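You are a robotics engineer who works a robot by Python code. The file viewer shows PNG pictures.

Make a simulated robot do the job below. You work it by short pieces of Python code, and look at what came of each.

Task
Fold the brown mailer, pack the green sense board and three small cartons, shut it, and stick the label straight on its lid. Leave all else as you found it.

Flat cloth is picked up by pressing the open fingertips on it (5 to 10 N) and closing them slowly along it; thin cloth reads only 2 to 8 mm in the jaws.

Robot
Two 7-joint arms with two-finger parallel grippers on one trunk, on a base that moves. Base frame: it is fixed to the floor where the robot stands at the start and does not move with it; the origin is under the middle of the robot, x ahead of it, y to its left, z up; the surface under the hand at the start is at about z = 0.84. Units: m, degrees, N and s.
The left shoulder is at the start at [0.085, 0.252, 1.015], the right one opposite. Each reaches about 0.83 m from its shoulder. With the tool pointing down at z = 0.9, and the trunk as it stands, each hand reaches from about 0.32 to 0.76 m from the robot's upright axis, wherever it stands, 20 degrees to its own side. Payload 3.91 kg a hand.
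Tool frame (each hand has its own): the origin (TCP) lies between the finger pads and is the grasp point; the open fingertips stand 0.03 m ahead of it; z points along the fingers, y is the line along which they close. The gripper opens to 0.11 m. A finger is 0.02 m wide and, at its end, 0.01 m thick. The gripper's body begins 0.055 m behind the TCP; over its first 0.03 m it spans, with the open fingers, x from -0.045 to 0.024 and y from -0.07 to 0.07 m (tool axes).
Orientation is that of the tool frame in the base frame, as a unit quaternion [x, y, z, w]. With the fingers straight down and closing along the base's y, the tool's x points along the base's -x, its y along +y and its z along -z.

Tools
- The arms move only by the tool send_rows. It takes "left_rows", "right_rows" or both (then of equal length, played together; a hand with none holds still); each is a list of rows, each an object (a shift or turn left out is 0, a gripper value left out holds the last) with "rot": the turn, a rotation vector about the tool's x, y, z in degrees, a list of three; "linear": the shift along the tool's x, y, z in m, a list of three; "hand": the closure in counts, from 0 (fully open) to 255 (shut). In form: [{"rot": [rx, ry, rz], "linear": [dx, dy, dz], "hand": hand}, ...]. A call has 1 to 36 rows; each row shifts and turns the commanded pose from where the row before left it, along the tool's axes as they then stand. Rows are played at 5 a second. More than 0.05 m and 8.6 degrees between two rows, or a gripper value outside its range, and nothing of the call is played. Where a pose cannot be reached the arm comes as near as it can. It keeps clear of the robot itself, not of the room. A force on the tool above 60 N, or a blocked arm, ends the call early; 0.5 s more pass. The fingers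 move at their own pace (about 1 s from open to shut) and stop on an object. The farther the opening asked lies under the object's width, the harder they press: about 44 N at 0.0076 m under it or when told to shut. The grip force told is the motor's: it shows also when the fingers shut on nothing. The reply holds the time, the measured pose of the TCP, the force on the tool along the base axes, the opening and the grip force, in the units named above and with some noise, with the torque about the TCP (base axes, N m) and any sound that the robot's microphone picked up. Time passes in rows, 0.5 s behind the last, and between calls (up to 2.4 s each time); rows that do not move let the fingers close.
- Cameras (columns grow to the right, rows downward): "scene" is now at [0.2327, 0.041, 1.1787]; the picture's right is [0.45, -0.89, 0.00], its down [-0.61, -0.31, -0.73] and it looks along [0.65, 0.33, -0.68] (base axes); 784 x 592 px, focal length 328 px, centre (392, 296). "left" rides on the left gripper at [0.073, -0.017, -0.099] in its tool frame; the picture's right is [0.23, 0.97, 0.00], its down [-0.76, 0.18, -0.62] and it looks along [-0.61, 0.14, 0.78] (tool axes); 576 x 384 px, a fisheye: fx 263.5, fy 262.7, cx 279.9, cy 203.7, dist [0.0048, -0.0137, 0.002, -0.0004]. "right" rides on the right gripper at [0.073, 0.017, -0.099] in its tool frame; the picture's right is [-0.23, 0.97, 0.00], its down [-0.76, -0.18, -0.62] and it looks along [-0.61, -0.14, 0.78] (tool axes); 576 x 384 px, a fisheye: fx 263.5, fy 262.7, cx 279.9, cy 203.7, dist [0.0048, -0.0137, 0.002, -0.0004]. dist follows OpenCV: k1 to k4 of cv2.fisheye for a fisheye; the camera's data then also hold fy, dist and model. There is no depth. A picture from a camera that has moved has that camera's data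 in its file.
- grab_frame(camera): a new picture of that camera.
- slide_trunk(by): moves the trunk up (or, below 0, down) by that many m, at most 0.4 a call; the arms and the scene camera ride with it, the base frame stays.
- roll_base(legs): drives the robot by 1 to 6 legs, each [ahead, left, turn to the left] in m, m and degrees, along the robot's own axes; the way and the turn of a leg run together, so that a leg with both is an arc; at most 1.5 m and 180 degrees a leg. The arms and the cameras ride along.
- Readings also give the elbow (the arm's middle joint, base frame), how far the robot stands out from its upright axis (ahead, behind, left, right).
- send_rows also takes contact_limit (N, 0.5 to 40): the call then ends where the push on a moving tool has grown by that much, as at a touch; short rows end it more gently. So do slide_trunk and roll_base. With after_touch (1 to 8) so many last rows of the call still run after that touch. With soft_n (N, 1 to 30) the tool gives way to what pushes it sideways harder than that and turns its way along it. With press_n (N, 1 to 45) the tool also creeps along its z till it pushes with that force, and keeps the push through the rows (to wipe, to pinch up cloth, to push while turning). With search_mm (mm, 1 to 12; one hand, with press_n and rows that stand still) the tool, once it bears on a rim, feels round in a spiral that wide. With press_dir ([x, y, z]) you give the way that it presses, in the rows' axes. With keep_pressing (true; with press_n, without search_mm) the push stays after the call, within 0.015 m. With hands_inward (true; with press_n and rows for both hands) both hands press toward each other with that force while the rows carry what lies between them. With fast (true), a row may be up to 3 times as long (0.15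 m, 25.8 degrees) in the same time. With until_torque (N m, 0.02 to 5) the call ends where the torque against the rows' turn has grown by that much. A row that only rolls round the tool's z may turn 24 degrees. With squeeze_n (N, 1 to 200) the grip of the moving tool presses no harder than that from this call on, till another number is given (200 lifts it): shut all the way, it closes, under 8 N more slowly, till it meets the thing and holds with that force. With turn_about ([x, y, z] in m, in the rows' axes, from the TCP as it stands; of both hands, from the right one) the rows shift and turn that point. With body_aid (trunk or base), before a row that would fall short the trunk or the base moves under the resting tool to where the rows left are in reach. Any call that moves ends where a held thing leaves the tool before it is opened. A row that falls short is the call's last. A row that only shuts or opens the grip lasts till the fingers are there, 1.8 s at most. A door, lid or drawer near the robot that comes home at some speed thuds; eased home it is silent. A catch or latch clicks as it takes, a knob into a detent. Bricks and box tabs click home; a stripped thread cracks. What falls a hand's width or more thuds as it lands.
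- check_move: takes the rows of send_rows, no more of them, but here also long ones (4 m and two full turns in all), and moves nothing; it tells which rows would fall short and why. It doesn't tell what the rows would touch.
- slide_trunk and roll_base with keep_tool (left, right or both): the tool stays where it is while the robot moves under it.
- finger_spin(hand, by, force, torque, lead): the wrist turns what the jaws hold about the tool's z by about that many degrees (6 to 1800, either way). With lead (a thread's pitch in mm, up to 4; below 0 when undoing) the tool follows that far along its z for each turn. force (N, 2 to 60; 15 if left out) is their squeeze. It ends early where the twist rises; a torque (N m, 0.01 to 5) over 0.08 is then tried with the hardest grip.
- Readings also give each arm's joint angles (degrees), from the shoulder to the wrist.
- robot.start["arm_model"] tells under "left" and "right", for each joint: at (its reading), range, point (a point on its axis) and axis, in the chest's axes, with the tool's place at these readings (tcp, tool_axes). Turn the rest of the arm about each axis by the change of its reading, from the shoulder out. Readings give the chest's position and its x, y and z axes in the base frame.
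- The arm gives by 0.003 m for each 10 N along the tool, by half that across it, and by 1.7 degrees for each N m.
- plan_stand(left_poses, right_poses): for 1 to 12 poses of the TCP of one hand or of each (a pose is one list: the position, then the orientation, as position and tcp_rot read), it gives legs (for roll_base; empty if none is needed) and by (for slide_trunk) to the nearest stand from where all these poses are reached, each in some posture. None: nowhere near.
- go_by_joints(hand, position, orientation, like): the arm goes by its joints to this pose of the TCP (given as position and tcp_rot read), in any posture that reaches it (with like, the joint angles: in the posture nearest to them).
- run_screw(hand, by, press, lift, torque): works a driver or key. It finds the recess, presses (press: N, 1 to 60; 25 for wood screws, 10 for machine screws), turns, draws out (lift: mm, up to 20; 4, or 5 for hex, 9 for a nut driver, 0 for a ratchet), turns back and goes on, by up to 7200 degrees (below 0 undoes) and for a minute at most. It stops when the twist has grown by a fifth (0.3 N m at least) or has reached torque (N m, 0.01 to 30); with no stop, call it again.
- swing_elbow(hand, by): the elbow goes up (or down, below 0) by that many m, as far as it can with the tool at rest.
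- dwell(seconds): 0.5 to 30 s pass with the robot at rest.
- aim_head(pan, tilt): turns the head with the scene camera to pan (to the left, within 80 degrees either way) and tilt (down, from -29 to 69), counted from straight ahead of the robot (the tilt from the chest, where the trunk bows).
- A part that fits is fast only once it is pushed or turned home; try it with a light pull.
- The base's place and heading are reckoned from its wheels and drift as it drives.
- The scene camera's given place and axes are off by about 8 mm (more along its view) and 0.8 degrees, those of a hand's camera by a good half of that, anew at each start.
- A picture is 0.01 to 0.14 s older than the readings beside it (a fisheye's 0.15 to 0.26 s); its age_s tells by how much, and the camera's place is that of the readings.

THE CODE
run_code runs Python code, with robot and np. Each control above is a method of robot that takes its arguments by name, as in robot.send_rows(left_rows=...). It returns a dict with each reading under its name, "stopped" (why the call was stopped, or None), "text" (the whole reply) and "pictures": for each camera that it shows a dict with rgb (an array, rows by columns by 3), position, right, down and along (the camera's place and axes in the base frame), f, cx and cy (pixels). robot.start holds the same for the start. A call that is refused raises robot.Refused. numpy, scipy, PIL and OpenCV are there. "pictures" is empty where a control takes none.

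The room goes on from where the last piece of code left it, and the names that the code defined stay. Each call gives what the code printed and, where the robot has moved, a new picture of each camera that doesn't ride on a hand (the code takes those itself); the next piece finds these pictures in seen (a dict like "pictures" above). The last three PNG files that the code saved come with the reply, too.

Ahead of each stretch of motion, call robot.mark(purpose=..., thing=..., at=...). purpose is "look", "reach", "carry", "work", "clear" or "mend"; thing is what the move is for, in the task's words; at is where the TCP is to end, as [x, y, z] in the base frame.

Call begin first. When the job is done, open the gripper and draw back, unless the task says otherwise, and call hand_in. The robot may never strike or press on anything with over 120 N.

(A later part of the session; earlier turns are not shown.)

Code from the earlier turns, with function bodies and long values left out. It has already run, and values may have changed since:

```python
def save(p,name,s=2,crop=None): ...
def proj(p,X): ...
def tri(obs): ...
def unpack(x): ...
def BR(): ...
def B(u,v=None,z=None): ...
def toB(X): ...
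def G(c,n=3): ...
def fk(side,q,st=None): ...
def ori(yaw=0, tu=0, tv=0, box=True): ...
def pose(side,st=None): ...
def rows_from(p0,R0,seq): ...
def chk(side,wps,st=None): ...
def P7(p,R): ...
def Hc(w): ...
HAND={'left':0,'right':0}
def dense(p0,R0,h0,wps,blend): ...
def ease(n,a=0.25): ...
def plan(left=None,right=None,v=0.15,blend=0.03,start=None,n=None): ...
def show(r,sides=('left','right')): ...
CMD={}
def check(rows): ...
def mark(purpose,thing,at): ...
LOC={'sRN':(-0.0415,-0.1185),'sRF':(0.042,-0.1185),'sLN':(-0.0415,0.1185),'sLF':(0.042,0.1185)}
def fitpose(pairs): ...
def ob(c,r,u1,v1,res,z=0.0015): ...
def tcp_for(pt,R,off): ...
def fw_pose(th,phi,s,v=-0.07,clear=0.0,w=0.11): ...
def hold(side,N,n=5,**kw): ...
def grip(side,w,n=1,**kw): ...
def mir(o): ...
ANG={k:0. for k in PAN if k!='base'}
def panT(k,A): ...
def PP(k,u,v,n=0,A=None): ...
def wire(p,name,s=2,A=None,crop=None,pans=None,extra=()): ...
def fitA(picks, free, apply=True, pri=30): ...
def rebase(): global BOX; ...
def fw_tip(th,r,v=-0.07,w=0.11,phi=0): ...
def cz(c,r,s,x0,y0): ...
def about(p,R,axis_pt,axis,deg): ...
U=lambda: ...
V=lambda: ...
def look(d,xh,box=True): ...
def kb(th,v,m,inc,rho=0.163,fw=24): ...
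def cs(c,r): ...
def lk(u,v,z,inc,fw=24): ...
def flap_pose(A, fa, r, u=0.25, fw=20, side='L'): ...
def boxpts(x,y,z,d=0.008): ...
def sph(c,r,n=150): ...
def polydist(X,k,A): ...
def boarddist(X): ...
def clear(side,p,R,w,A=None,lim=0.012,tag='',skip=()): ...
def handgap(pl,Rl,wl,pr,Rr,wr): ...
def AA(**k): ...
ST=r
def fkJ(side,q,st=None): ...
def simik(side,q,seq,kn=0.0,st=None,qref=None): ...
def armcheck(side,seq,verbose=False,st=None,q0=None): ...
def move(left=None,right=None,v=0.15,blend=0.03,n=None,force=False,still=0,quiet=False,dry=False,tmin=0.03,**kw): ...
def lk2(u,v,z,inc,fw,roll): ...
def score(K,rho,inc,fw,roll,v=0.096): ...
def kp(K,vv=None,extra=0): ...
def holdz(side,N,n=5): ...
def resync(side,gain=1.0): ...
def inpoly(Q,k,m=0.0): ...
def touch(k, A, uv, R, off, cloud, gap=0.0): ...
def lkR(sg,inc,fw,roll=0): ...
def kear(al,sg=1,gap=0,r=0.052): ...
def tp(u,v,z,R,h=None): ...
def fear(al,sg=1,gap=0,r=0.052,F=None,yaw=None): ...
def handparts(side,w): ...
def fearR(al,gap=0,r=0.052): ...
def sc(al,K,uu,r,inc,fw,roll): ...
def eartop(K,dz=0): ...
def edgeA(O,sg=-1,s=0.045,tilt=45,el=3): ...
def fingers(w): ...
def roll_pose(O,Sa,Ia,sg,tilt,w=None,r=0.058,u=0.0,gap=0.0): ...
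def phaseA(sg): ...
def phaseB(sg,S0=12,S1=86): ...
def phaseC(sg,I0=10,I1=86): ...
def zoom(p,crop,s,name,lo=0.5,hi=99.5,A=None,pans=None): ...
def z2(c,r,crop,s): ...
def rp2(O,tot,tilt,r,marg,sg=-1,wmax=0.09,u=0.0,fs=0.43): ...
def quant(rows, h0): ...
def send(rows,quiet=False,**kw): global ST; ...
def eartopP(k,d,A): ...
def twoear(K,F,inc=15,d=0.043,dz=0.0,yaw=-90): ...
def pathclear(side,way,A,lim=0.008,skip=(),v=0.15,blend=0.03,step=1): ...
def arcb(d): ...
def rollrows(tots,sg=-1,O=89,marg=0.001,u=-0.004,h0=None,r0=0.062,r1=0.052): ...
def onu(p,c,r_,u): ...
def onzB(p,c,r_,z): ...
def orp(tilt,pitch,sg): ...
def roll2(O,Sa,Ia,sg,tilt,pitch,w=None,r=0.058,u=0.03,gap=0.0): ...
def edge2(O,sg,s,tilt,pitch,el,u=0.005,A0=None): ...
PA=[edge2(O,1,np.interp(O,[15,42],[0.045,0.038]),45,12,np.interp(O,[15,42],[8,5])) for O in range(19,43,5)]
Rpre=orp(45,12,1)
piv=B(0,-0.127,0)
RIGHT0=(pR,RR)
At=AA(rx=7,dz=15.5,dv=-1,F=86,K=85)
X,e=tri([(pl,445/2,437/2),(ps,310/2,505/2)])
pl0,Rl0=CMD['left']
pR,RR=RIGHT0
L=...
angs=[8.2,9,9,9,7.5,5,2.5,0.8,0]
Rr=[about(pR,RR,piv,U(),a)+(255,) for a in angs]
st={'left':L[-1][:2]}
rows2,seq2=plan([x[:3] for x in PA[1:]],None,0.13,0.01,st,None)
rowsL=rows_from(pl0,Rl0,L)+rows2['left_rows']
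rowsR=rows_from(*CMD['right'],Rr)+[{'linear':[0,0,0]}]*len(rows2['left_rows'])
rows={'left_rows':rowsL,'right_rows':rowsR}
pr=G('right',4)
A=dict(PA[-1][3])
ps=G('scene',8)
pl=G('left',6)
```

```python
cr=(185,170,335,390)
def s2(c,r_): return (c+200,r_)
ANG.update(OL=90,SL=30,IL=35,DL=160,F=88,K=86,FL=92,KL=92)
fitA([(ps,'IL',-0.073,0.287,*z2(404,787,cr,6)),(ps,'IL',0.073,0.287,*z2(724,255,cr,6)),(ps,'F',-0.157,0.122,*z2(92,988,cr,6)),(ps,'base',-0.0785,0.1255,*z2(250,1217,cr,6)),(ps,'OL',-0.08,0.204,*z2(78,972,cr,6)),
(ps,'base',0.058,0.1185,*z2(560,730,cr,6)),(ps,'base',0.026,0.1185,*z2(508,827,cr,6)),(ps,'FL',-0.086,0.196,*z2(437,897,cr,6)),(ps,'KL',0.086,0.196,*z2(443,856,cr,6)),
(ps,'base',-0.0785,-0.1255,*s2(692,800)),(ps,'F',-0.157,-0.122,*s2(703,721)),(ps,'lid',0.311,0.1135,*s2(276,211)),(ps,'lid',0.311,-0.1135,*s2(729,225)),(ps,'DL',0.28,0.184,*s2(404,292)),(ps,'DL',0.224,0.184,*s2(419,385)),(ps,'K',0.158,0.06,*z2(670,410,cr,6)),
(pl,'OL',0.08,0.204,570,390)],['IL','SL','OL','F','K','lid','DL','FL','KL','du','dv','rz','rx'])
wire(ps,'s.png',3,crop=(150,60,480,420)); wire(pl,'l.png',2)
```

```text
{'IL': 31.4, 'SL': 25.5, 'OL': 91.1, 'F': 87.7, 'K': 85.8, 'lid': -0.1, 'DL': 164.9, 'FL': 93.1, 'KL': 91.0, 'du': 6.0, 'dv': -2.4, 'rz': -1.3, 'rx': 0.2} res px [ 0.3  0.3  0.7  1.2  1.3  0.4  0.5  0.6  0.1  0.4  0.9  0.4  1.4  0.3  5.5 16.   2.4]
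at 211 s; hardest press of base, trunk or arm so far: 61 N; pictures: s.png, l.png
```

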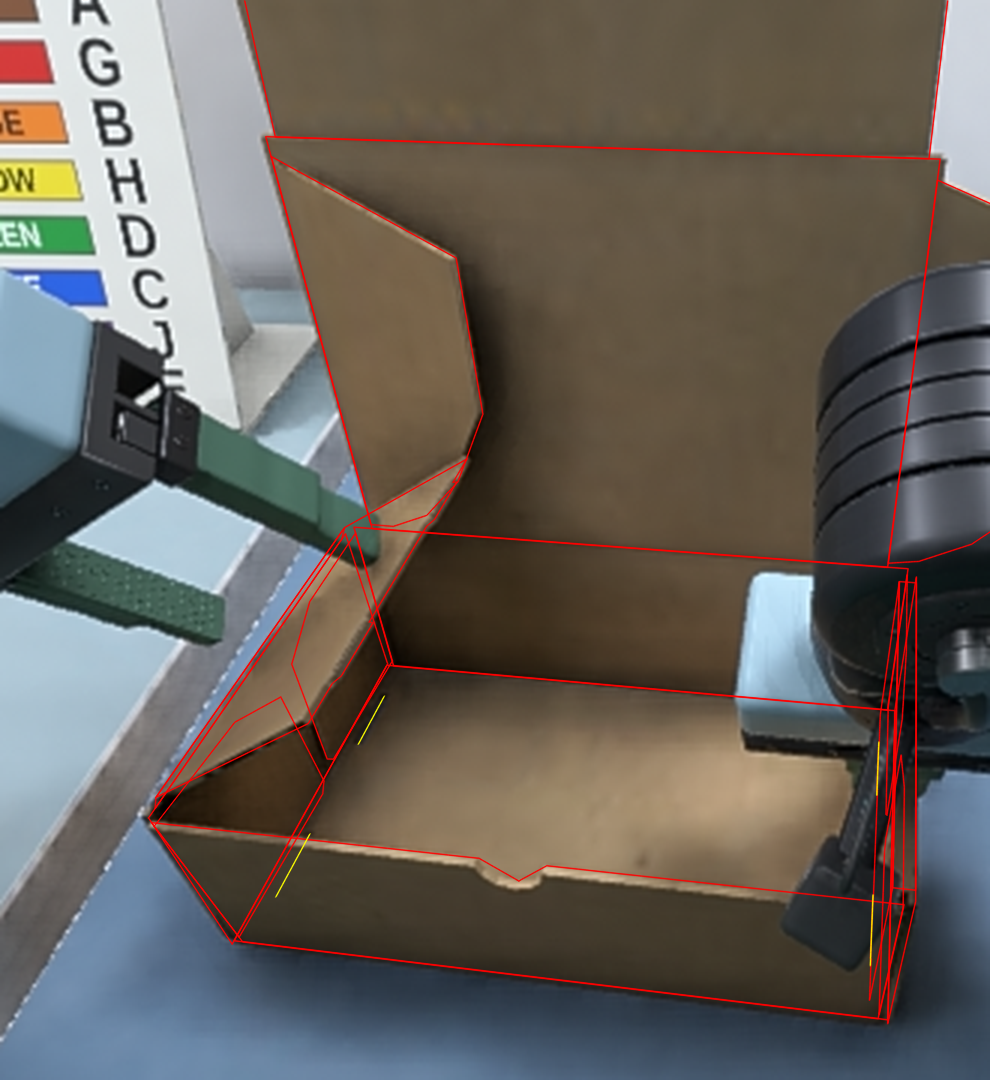

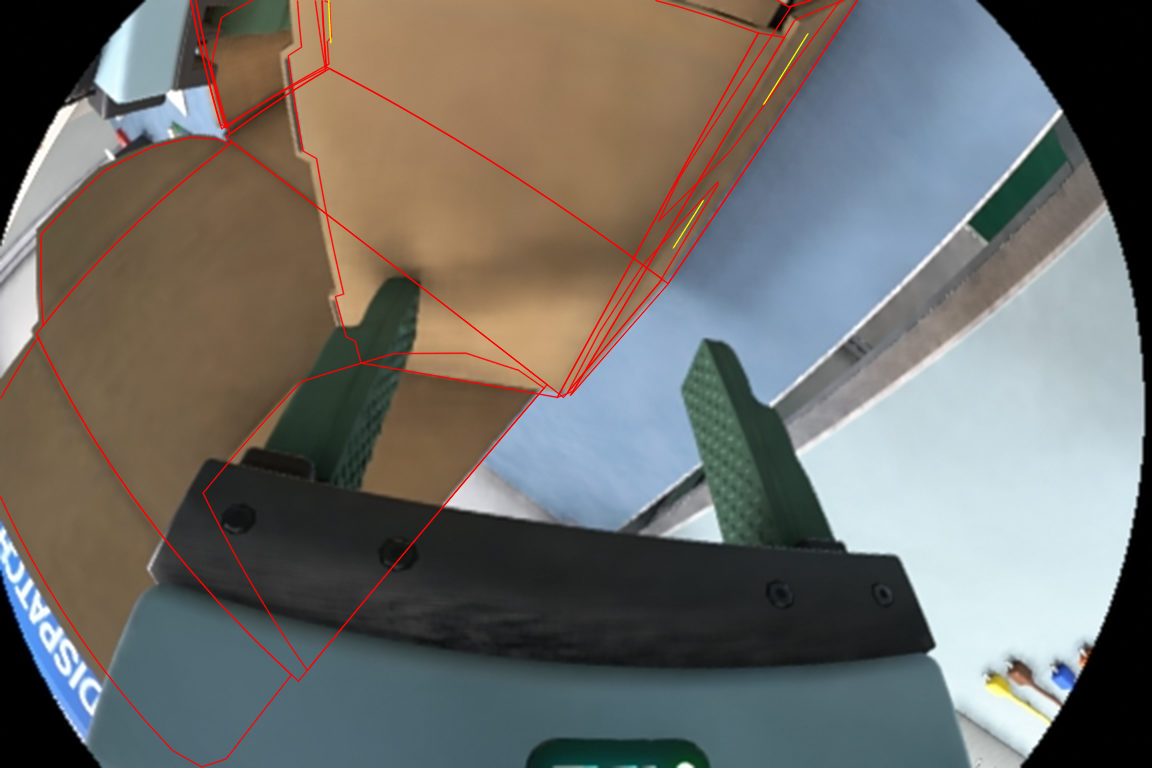

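```python
ANG['rx']=0; rebase()
def rollrows2(tots,sg,h0,O=89,u=0.027,r0=0.062,r1=0.054,pitch=27):
    h=h0; seq=[]
    for tot in tots:
        t=np.interp(tot,[80,150],[30,0]); rr=np.interp(tot,[90,170],[r0,r1]); marg=np.interp(tot,[70,100,130],[0.006,0.002,0.0])
        S_=min(0.45*tot,72); w=min(roll2(O,S_,tot-S_,sg,t,pitch,None,rr,u)[4]+marg,0.09); hn=int(np.floor(Hc(w)))
        if hn-h>=8 and tot>78: h=hn
        y=roll2(O,S_,tot-S_,sg,t,pitch,0.11*(1-h/255),rr,u); seq.append((y[0],y[1],h,y[3]))
    return seq
print(toB(CMD['left'][0]),HAND['left'])
seq=rollrows2(list(np.arange(64,128,4.5))+list(np.arange(131,174,5.2)),1,HAND['left'])
for s in seq[::2]+seq[-1:]: clear('left',s[0],s[1],0.11*(1-s[2]/255),s[3],0.012,f'{toB(s[0]).round(4)} {s[2]}',skip=('IL','OL','SL','FL','KL'))
rows=rows_from(*CMD['left'],[s[:3] for s in seq]); print(check({'left_rows':rows}))
mark('work','brown mailer: left side wall',seq[-1][0])
r=send({'left_rows':rows},contact_limit=10); resync('left'); show(r,['right'])
ps=G('scene',4); pl=G('left',4)
save(ps,'s.png',3,crop=(100,60,480,420)); save(pl,'l.png',2)
```

```text
BOX [0.5    0.4457 0.841 ] -2.305621001838914
[0.0083 0.1303 0.1185] 70
[0.0134 0.1224 0.1201] 70 left clear
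[0.0134 0.1175 0.1118] 70 left clear
[0.0134 0.1139 0.1034] 70 left clear
[0.0134 0.1096 0.098 ] 80 left clear
[0.0134 0.1075 0.0922] 89 left clear
[0.0134 0.1063 0.0864] 99 left clear
[0.0134 0.1056 0.0809] 112 left clear
[0.0134 0.1057 0.0757] 126 left clear
[0.0134 0.1064 0.0708] 142 left clear
[0.0134 0.108  0.0659] 161 left clear
[0.0134 0.1121 0.0608] 180 left clear
[0.0134 0.1169 0.0572] 203 left clear
[0.0134 0.1194 0.0559] 215 left clear
every row is in reach
STOPPED: stopped in row 18 (left hand): the force on the tool changed by as much as was asked; the commanded pose now lies on the row's line, as far along as the tool got
left p [0.5178, 0.5542, 0.9168] B [0.0134 0.1091 0.0758] F [0.2, 1.7, -0.2] T [-0.02, -0.05, 0.03] w 0.0445 g 3.3 q [124.3, 54.3, -77.0, 124.1, 74.5, -83.2, 69.5]
   >> left joints allow a turn about the tool's z of: [240.0, -100.0] | hardest press of base, trunk or arm so far: 61 N | stops so far: 2, the hardest at 63 N | stopped in row 18 (left hand): the force on the tool changed by as much as was asked; the commanded pose now lies on the row's line, as far along as the tool got
STOPPED: stopped in row 18 (left hand): the force on the tool changed by as much as was asked; the commanded pose now lies on the row's line, as far along as the tool got
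right p [0.5127, 0.3243, 0.8806] B [ 0.0176 -0.1208  0.0396] F [-0.3, -1.9, -0.8] T [0.03, 0.12, 0.03] w 0.0088 g 44.0 q [133.3, 18.8, -93.1, 109.5, -106.9, 88.6, -86.3]
   >> left joints allow a turn about the tool's z of: [240.0, -100.0] | hardest press of base, trunk or arm so far: 61 N | stops so far: 2, the hardest at 63 N | stopped in row 18 (left hand): the force on the tool changed by as much as was asked; the commanded pose now lies on the row's line, as far along as the tool got
at 215 s; hardest press of base, trunk or arm so far: 61 N; pictures: scene, s.png, l.png
```

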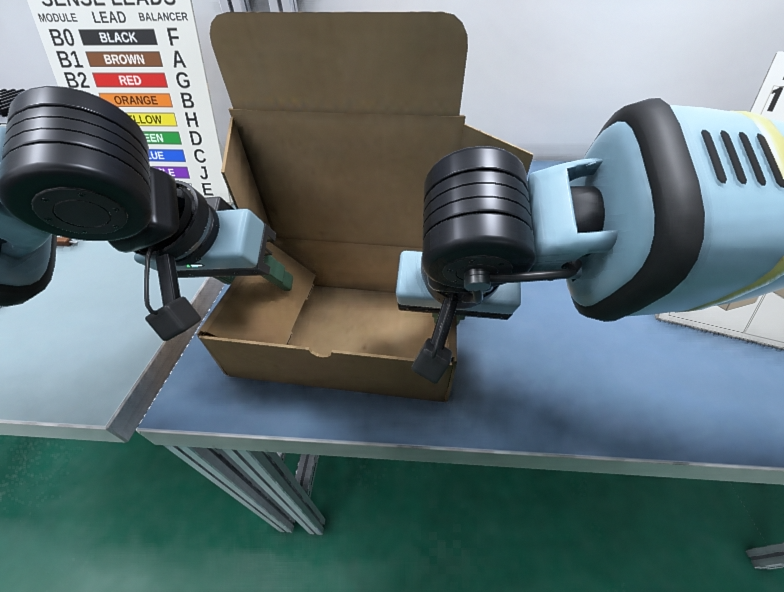

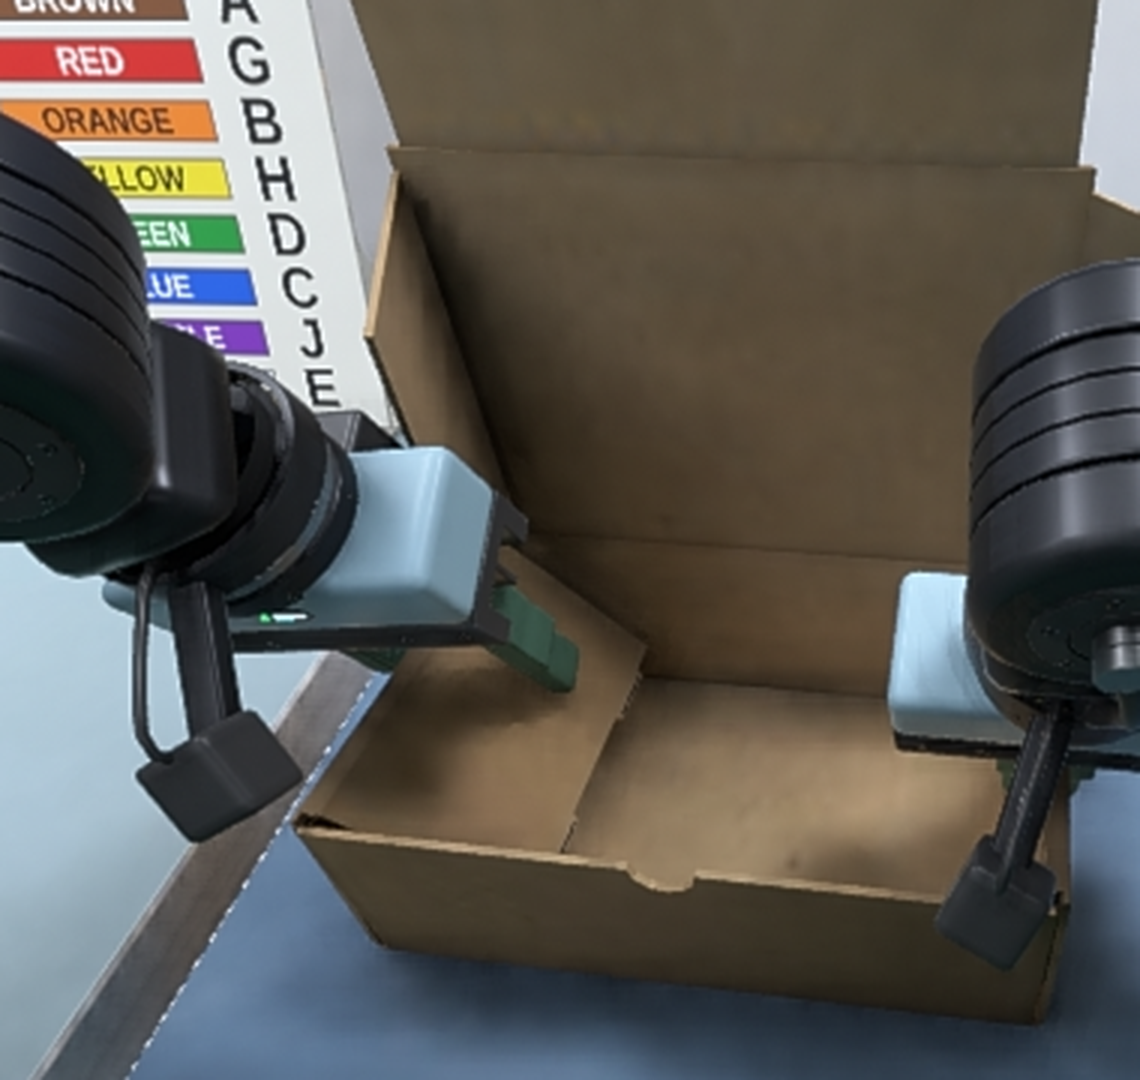

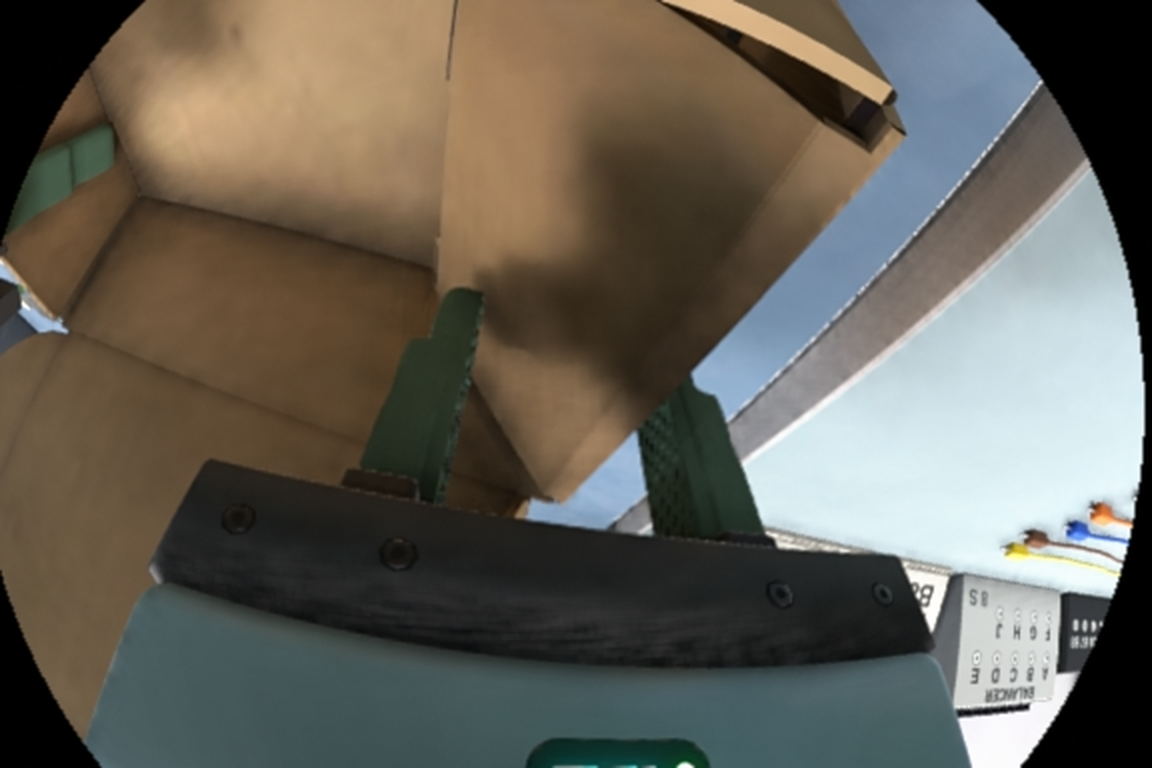

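```python
ps=G('scene',8); pl=G('left',10); pr=G('right',8)
zoom(pl,(320,0,470,110),7,'l.png'); zoom(pl,(200,170,330,270),8,'l2.png'); zoom(pr,(470,90,576,260),6,'r.png')
```

```text
at 215 s; hardest press of base, trunk or arm so far: 61 N; pictures: l.png, l2.png, r.png
```

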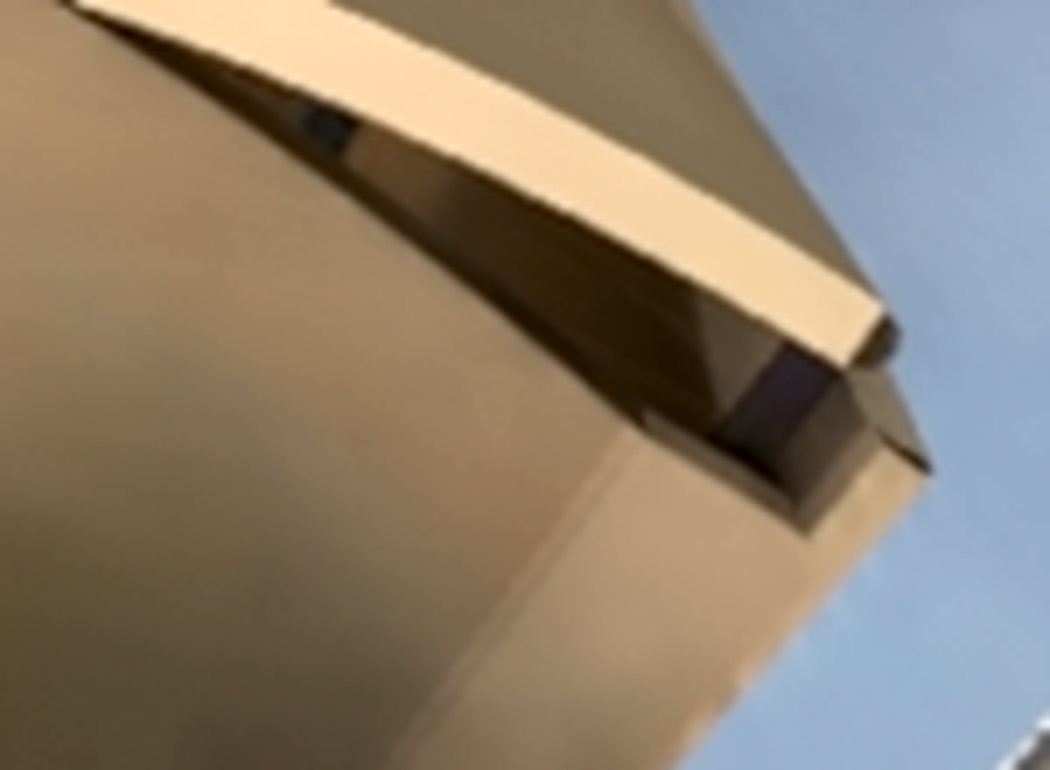

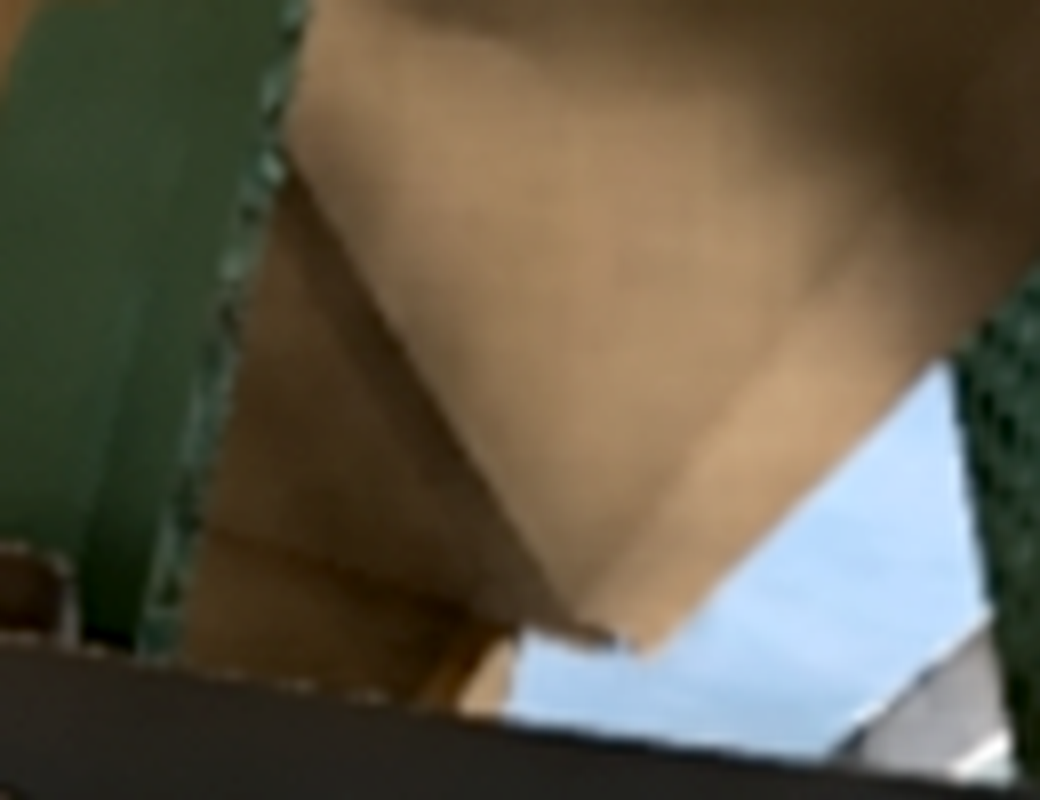

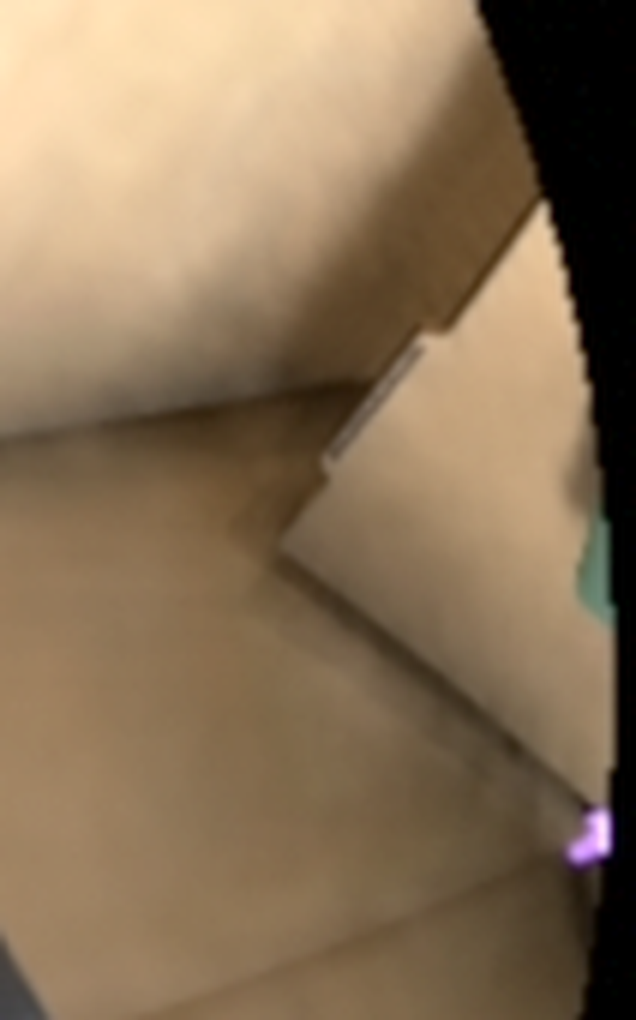

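```python
cr=(100,60,480,420); ANG.update(SL=90,IL=35,OL=90,DL=95)
fitA([(ps,'IL',0.073,0.287,*z2(644,641,cr,3)),(pr,'IL',0.073,0.287,*z2(281,548,(470,90),6)),(pl,'OL',-0.08,0.204,*z2(905,450,(320,0),7)),(pl,'F',-0.157,0.122,*z2(868,340,(320,0),7)),(pl,'SL',-0.076,0.204,*z2(825,525,(320,0),7)),(pl,'SL',-0.076,0.211,*z2(643,420,(320,0),7)),(pl,'OL',0.08,0.204,*z2(635,648,(200,170),8)),
(pl,'IL',-0.029,0.29,447,80),(pl,'IL',0.029,0.29,437,238),(ps,'base',-0.0785,0.1255,*z2(378,945,cr,3)),(ps,'F',-0.157,0.122,*z2(302,829,cr,3)),(ps,'base',-0.0785,-0.1255,*z2(1040,1022,cr,3)),(ps,'lid',0.311,0.1135,*z2(388,148,cr,3)),(ps,'lid',0.311,-0.1135,*z2(1095,168,cr,3)),(ps,'DL',0.28,0.184,*z2(368,337,cr,3))],['IL','SL','OL','F','lid','DL','du','dv','rz'])
wire(pl,'l.png',2,pans=['OL','SL','IL','FL','KL','F','K']); wire(ps,'s.png',3,crop=cr)
p,R=pose('left'); clear('left',p,R,0.0445,ANG,0.012)
print(toB(PP('IL',0,0.211)),toB(PP('IL',0,0.287)))
for s in (1,-1): print(toB(p+R.apply([0,s*0.0222,0.03])).round(4))
```

```text
{'IL': 41.9, 'SL': 89.4, 'OL': 90.6, 'F': 87.2, 'lid': 4.9, 'DL': 101.4, 'du': -1.8, 'dv': -2.0, 'rz': 0.3} res px [2.1 3.8 1.5 0.4 0.7 0.4 3.1 0.9 0.3 2.7 0.7 1.5 1.7 0.5 0.4]
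 left f+/KL 8, f+/OL 4, f+/SL 9, f-/IL 0, body/DL 0
[-0.0024  0.1157  0.0795] [-0.0021  0.0591  0.0288]
[0.027  0.1274 0.0462]
[0.0272 0.0835 0.0525]
at 215 s; hardest press of base, trunk or arm so far: 61 N; pictures: l.png, s.png
```

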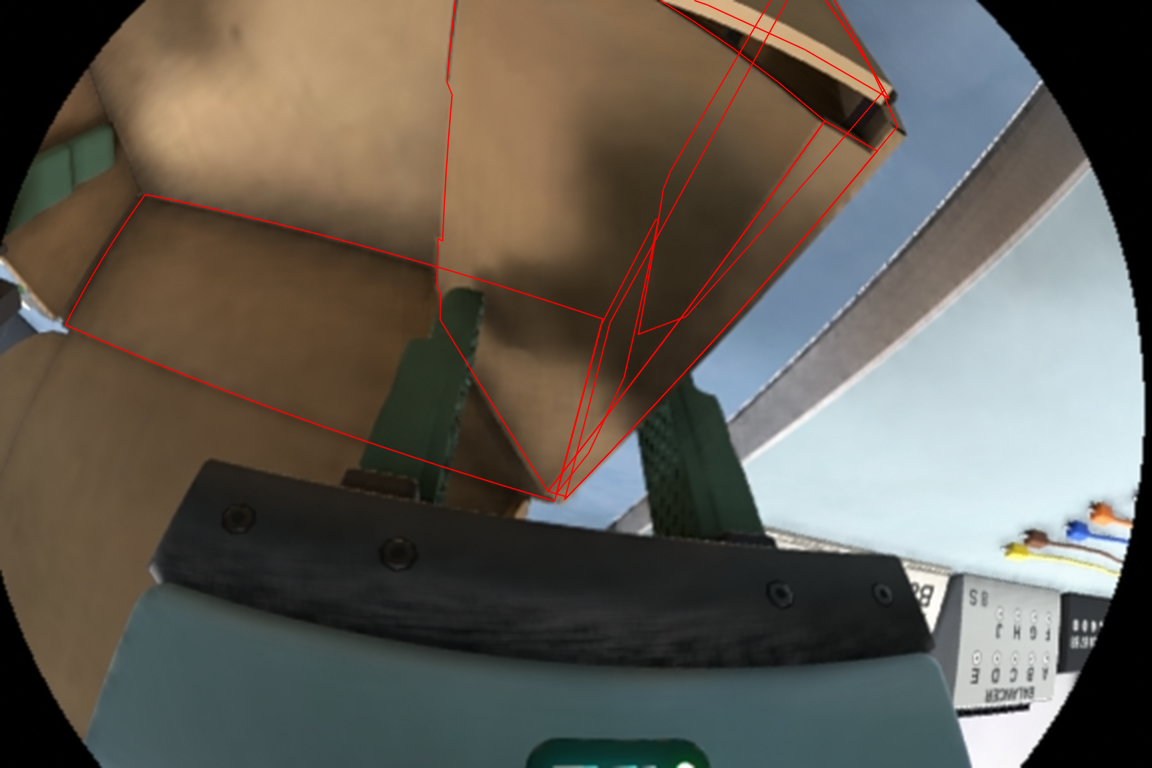

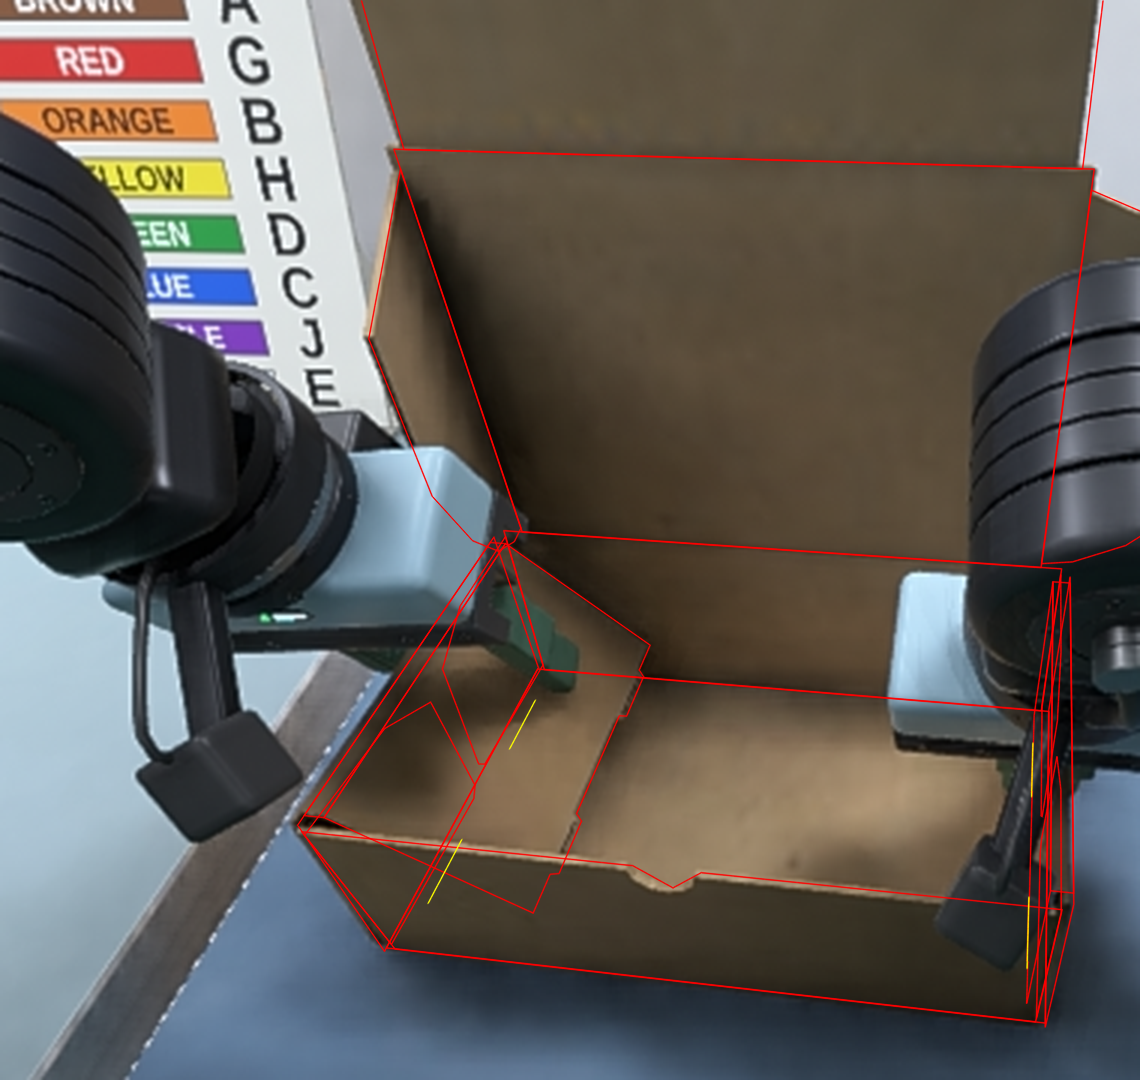

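```python
rebase()
h=HAND['left']; print(h, ST['left_width']); h=int(round(Hc(0.0445))); HAND['left']=h
seq=[]
for tot,t,rr in [(134,7,0.049),(139,5,0.050),(145,3,0.051),(151,1,0.052),(157,0,0.053),(163,0,0.054),(169,0,0.054),(174,0,0.054)]:
    S_=np.interp(tot,[134,174],[88,78]); w=roll2(89.5,S_,tot-S_,1,t,27,None,rr,0.029)[4]+0.0005; hn=int(np.floor(Hc(w)))
    if hn-h>=8: h=hn
    y=roll2(89.5,S_,tot-S_,1,t,27,0.11*(1-h/255),rr,0.029); seq.append((y[0],y[1],h)); print(tot,toB(y[0]).round(4),h)
rows=rows_from(*CMD['left'],seq); print(check({'left_rows':rows}))
r=send({'left_rows':rows},contact_limit=18); resync('left'); show(r,['right'])
ps=G('scene',4); pl=G('left',4)
save(ps,'s.png',3,crop=(100,60,480,420)); save(pl,'l.png',2)
```

```text
BOX [0.4982 0.4438 0.841 ] -1.9713518283505833
152 0.0445
134 [0.0154 0.1081 0.0745] 152
139 [0.0154 0.1093 0.0714] 152
145 [0.0154 0.1093 0.068 ] 163
151 [0.0154 0.1102 0.0647] 172
157 [0.0154 0.1121 0.0612] 181
163 [0.0154 0.1145 0.0578] 193
169 [0.0154 0.1174 0.0558] 206
174 [0.0154 0.1198 0.0547] 218
every row is in reach
STOPPED: stopped in row 7 (left hand): the force on the tool changed by as much as was asked; the commanded pose now lies on the row's line, as far along as the tool got
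left p [0.5188, 0.5595, 0.9068] B [0.0167 0.1163 0.0658] F [-0.6, 4.6, 1.3] T [-0.32, 0.03, -0.12] w 0.0224 g 8.8 q [125.1, 51.4, -79.4, 124.1, 70.6, -89.2, 69.2]
   >> left joints allow a turn about the tool's z of: [240.0, -110.0] | hardest press of base, trunk or arm so far: 61 N | stops so far: 2, the hardest at 63 N | stopped in row 7 (left hand): the force on the tool changed by as much as was asked; the commanded pose now lies on the row's line, as far along as the tool got
STOPPED: stopped in row 7 (left hand): the force on the tool changed by as much as was asked; the commanded pose now lies on the row's line, as far along as the tool got
right p [0.5132, 0.3219, 0.8802] B [ 0.0192 -0.1213  0.0392] F [0.2, -4.0, 1.0] T [0.07, 0.09, 0.11] w 0.0088 g 44.0 q [133.3, 19.0, -93.1, 109.4, -106.7, 88.7, -86.7]
   >> left joints allow a turn about the tool's z of: [240.0, -110.0] | hardest press of base, trunk or arm so far: 61 N | stops so far: 2, the hardest at 63 N | stopped in row 7 (left hand): the force on the tool changed by as much as was asked; the commanded pose now lies on the row's line, as far along as the tool got
at 217 s; hardest press of base, trunk or arm so far: 61 N; pictures: scene, s.png, l.png
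```

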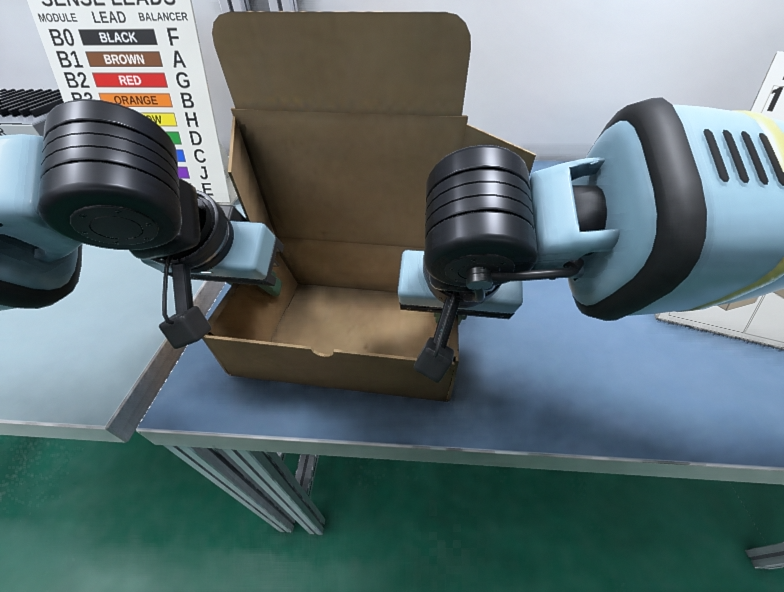

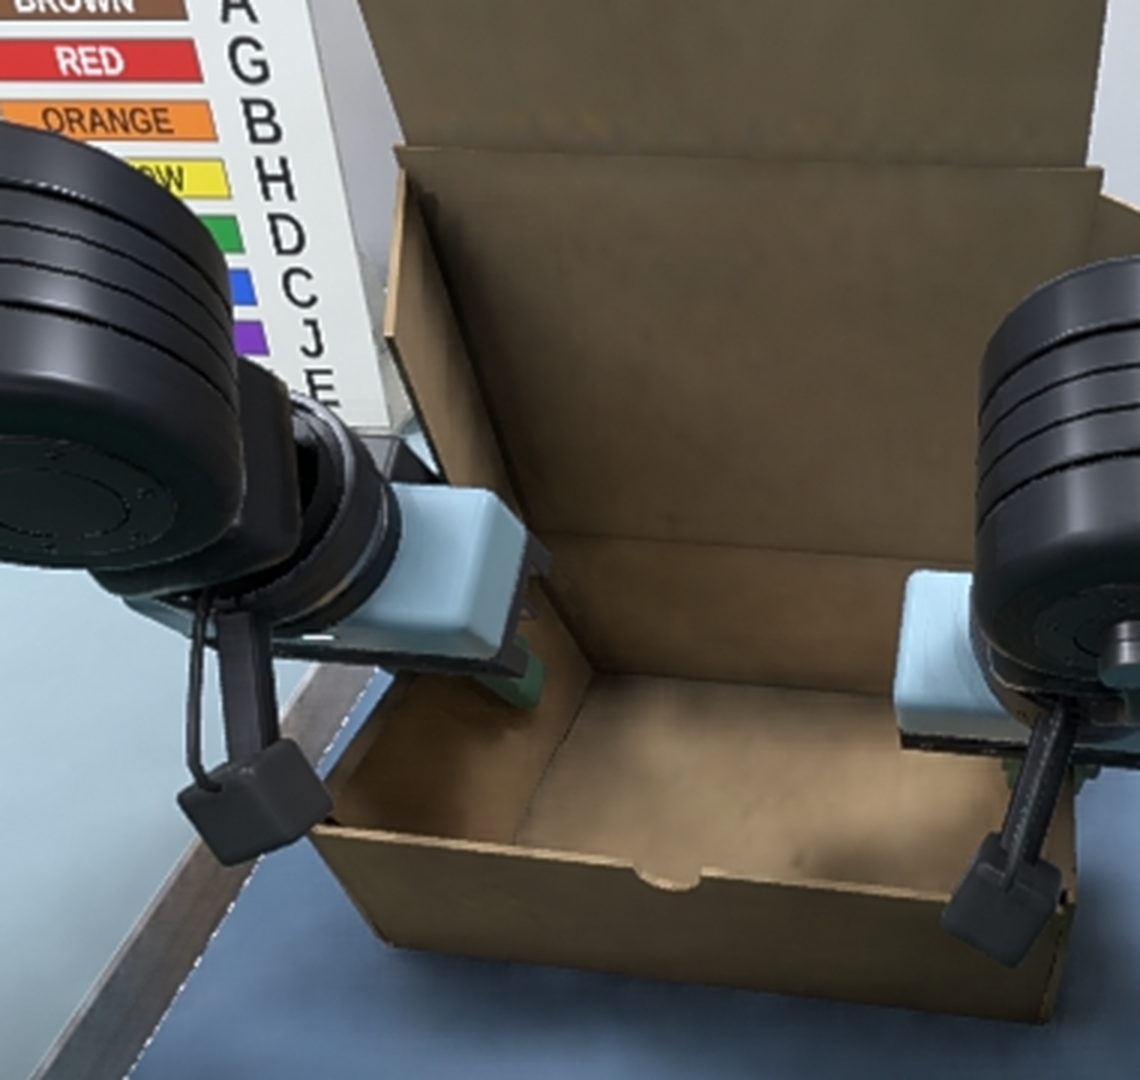

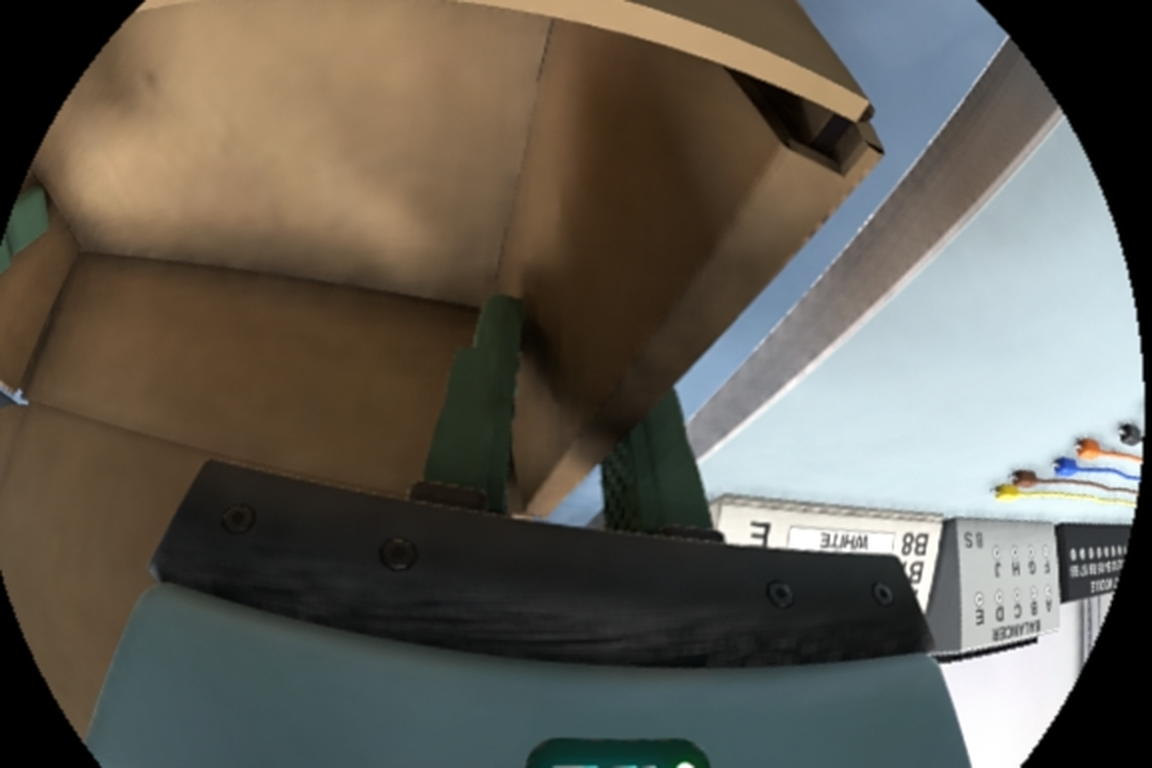

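```python
p,R=CMD['left']; R=orp(0,27,1); HAND['left']=206
seq=[(B(0.0167,v_,z_),R,h_) for v_,z_,h_ in [(0.1140,0.062,178),(0.1130,0.053,178),(0.1130,0.0468,178),(0.115,0.0468,178),(0.117,0.047,187),(0.119,0.047,196),(0.121,0.047,205),(0.1226,0.047,214),(0.1232,0.047,223),(0.1232,0.047,255)]]
clear('left',seq[-1][0],R,0.0094,AA(SL=70,IL=110),0.015,skip=('IL','OL','FL','KL'))
rows=rows_from(*CMD['left'],seq)+[{'linear':[0,0,0]}]*2; print(check({'left_rows':rows}))
r=send({'left_rows':rows},squeeze_n=22); resync('left'); show(r,['right'])
ps=G('scene',4); pl=G('left',4)
save(ps,'s.png',3,crop=(100,60,480,420)); save(pl,'l.png',2)
```

```text
left f+/base 15, f+/SL 3, f-/base 15, f-/SL 1, body/DL 0, body/SL 4, cam/F 14
every row is in reach
left p [0.5188, 0.568, 0.8912] B [0.0164 0.1248 0.0502] F [-0.8, 2.6, 3.6] T [-0.55, -0.4, -0.32] w 0.0092 g 20.9 q [122.9, 52.8, -80.0, 124.5, 68.5, -88.0, 68.3]
   >> left joints allow a turn about the tool's z of: [240.0, -120.0] | hardest press of base, trunk or arm so far: 61 N | stops so far: 2, the hardest at 63 N
right p [0.5138, 0.3231, 0.8791] B [ 0.0198 -0.1201  0.0381] F [0.9, 0.2, 1.1] T [0.17, 0.61, 0.08] w 0.0088 g 44.1 q [133.2, 18.8, -93.0, 109.1, -106.5, 88.6, -86.6]
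   >> left joints allow a turn about the tool's z of: [240.0, -120.0] | hardest press of base, trunk or arm so far: 61 N | stops so far: 2, the hardest at 63 N
at 220 s; hardest press of base, trunk or arm so far: 61 N; pictures: scene, s.png, l.png
```

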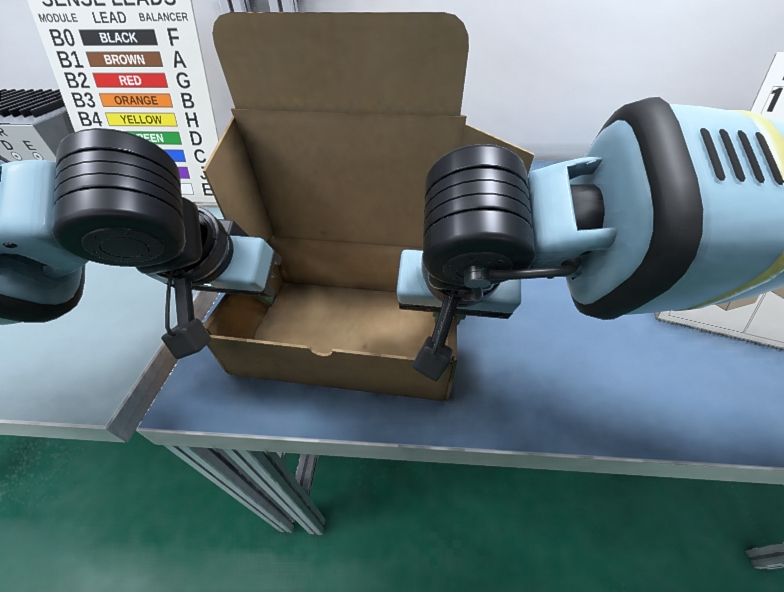

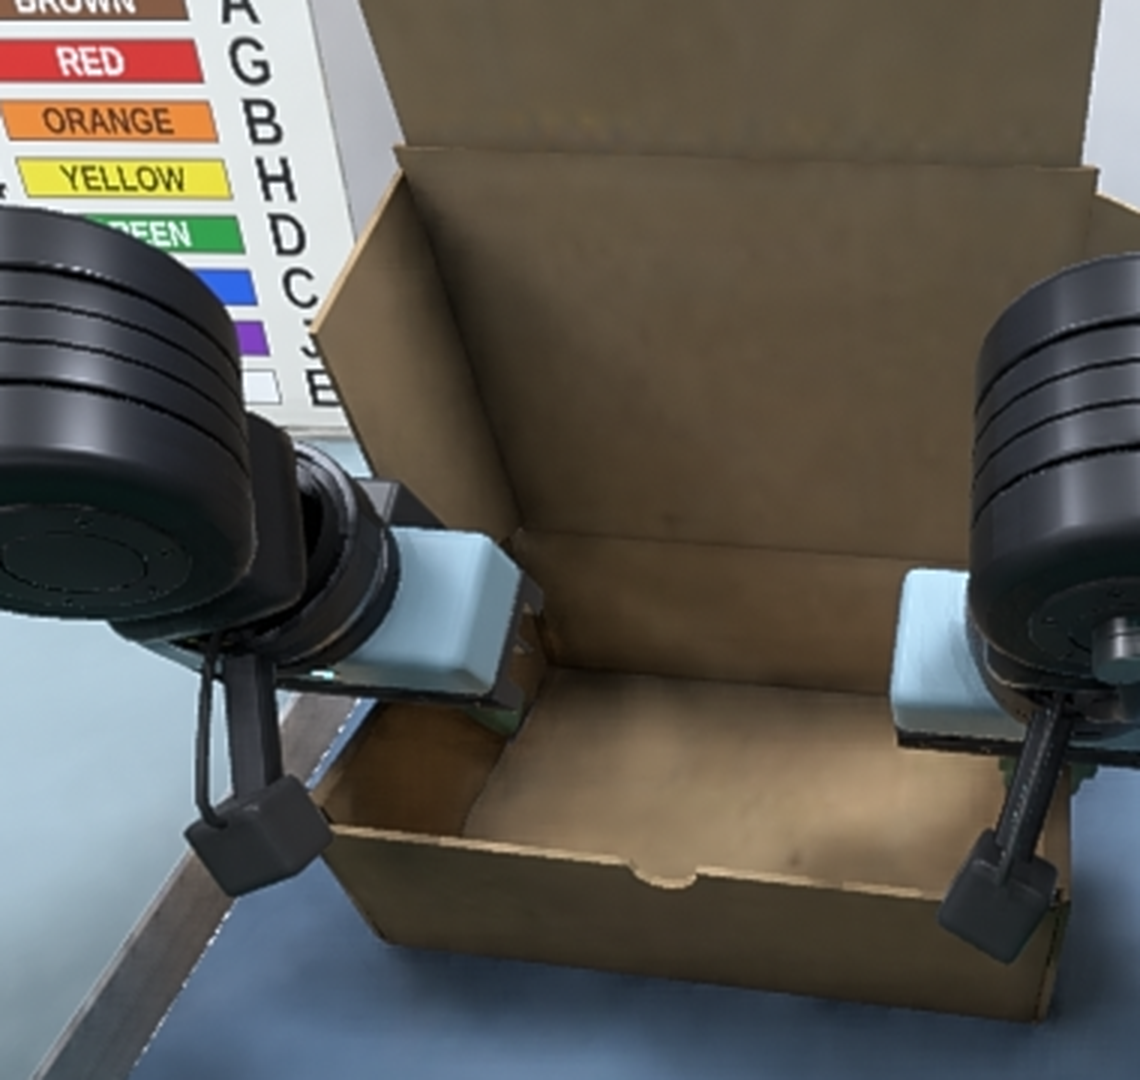

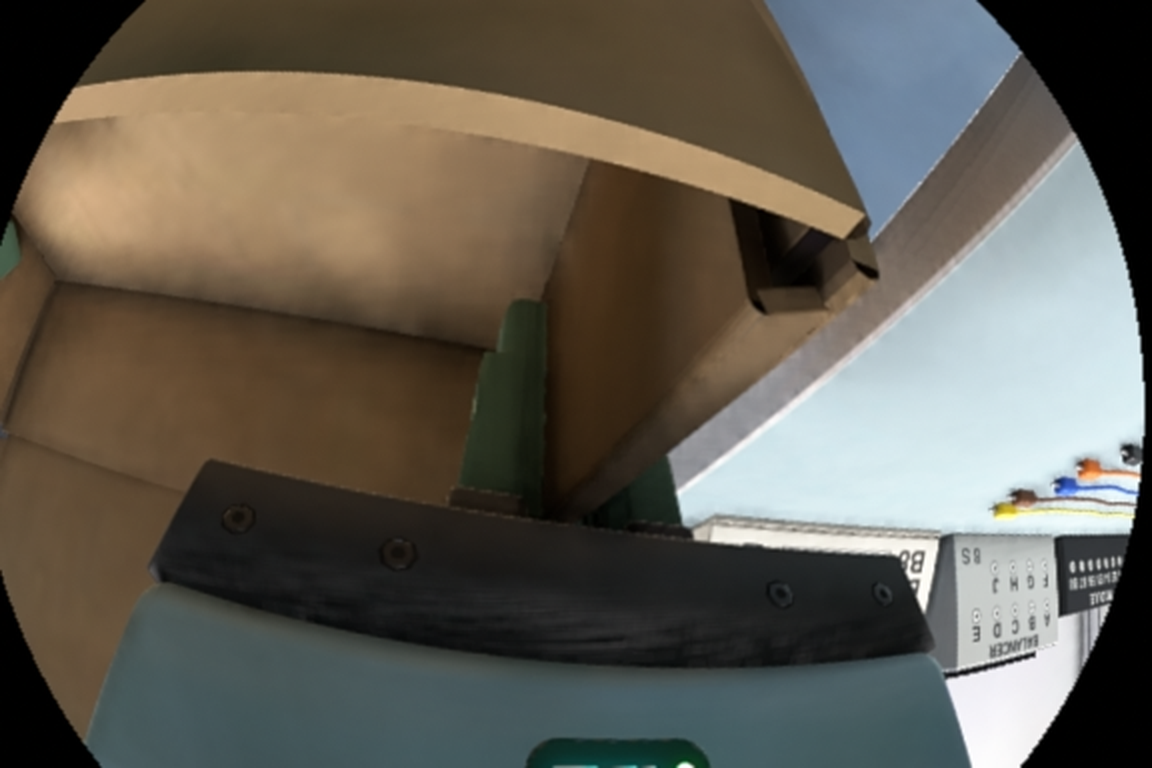

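```python
pl=G('left',12); ps=G('scene',10)
zoom(pl,(255,65,325,165),10,'l.png',lo=0.1,hi=99.9); zoom(ps,(235,265,305,345),12,'s.png')
for k in('sLN','sLF'):
    u,v=LOC[k]; print(k,proj(pl,[B(u-0.016,v-0.0025,0.003),B(u+0.016,v-0.0025,0.003)]).round(1))
p,R=pose('left'); print(np.degrees((R*orp(0,27,1).inv()).as_rotvec()).round(2)); p,R=pose('right'); print(np.degrees((R*orp(0,27,1).inv()).as_rotvec()).round(2))
```

```text
sLN [[317.1   9.5]
 [296.   70.2]]
sLF [[274.1 137. ]
 [265.5 164.4]]
[ 0.37 -0.19 -0.06]
[ 0.03  2.87 -0.39]
at 220 s; hardest press of base, trunk or arm so far: 61 N; pictures: l.png, s.png
```

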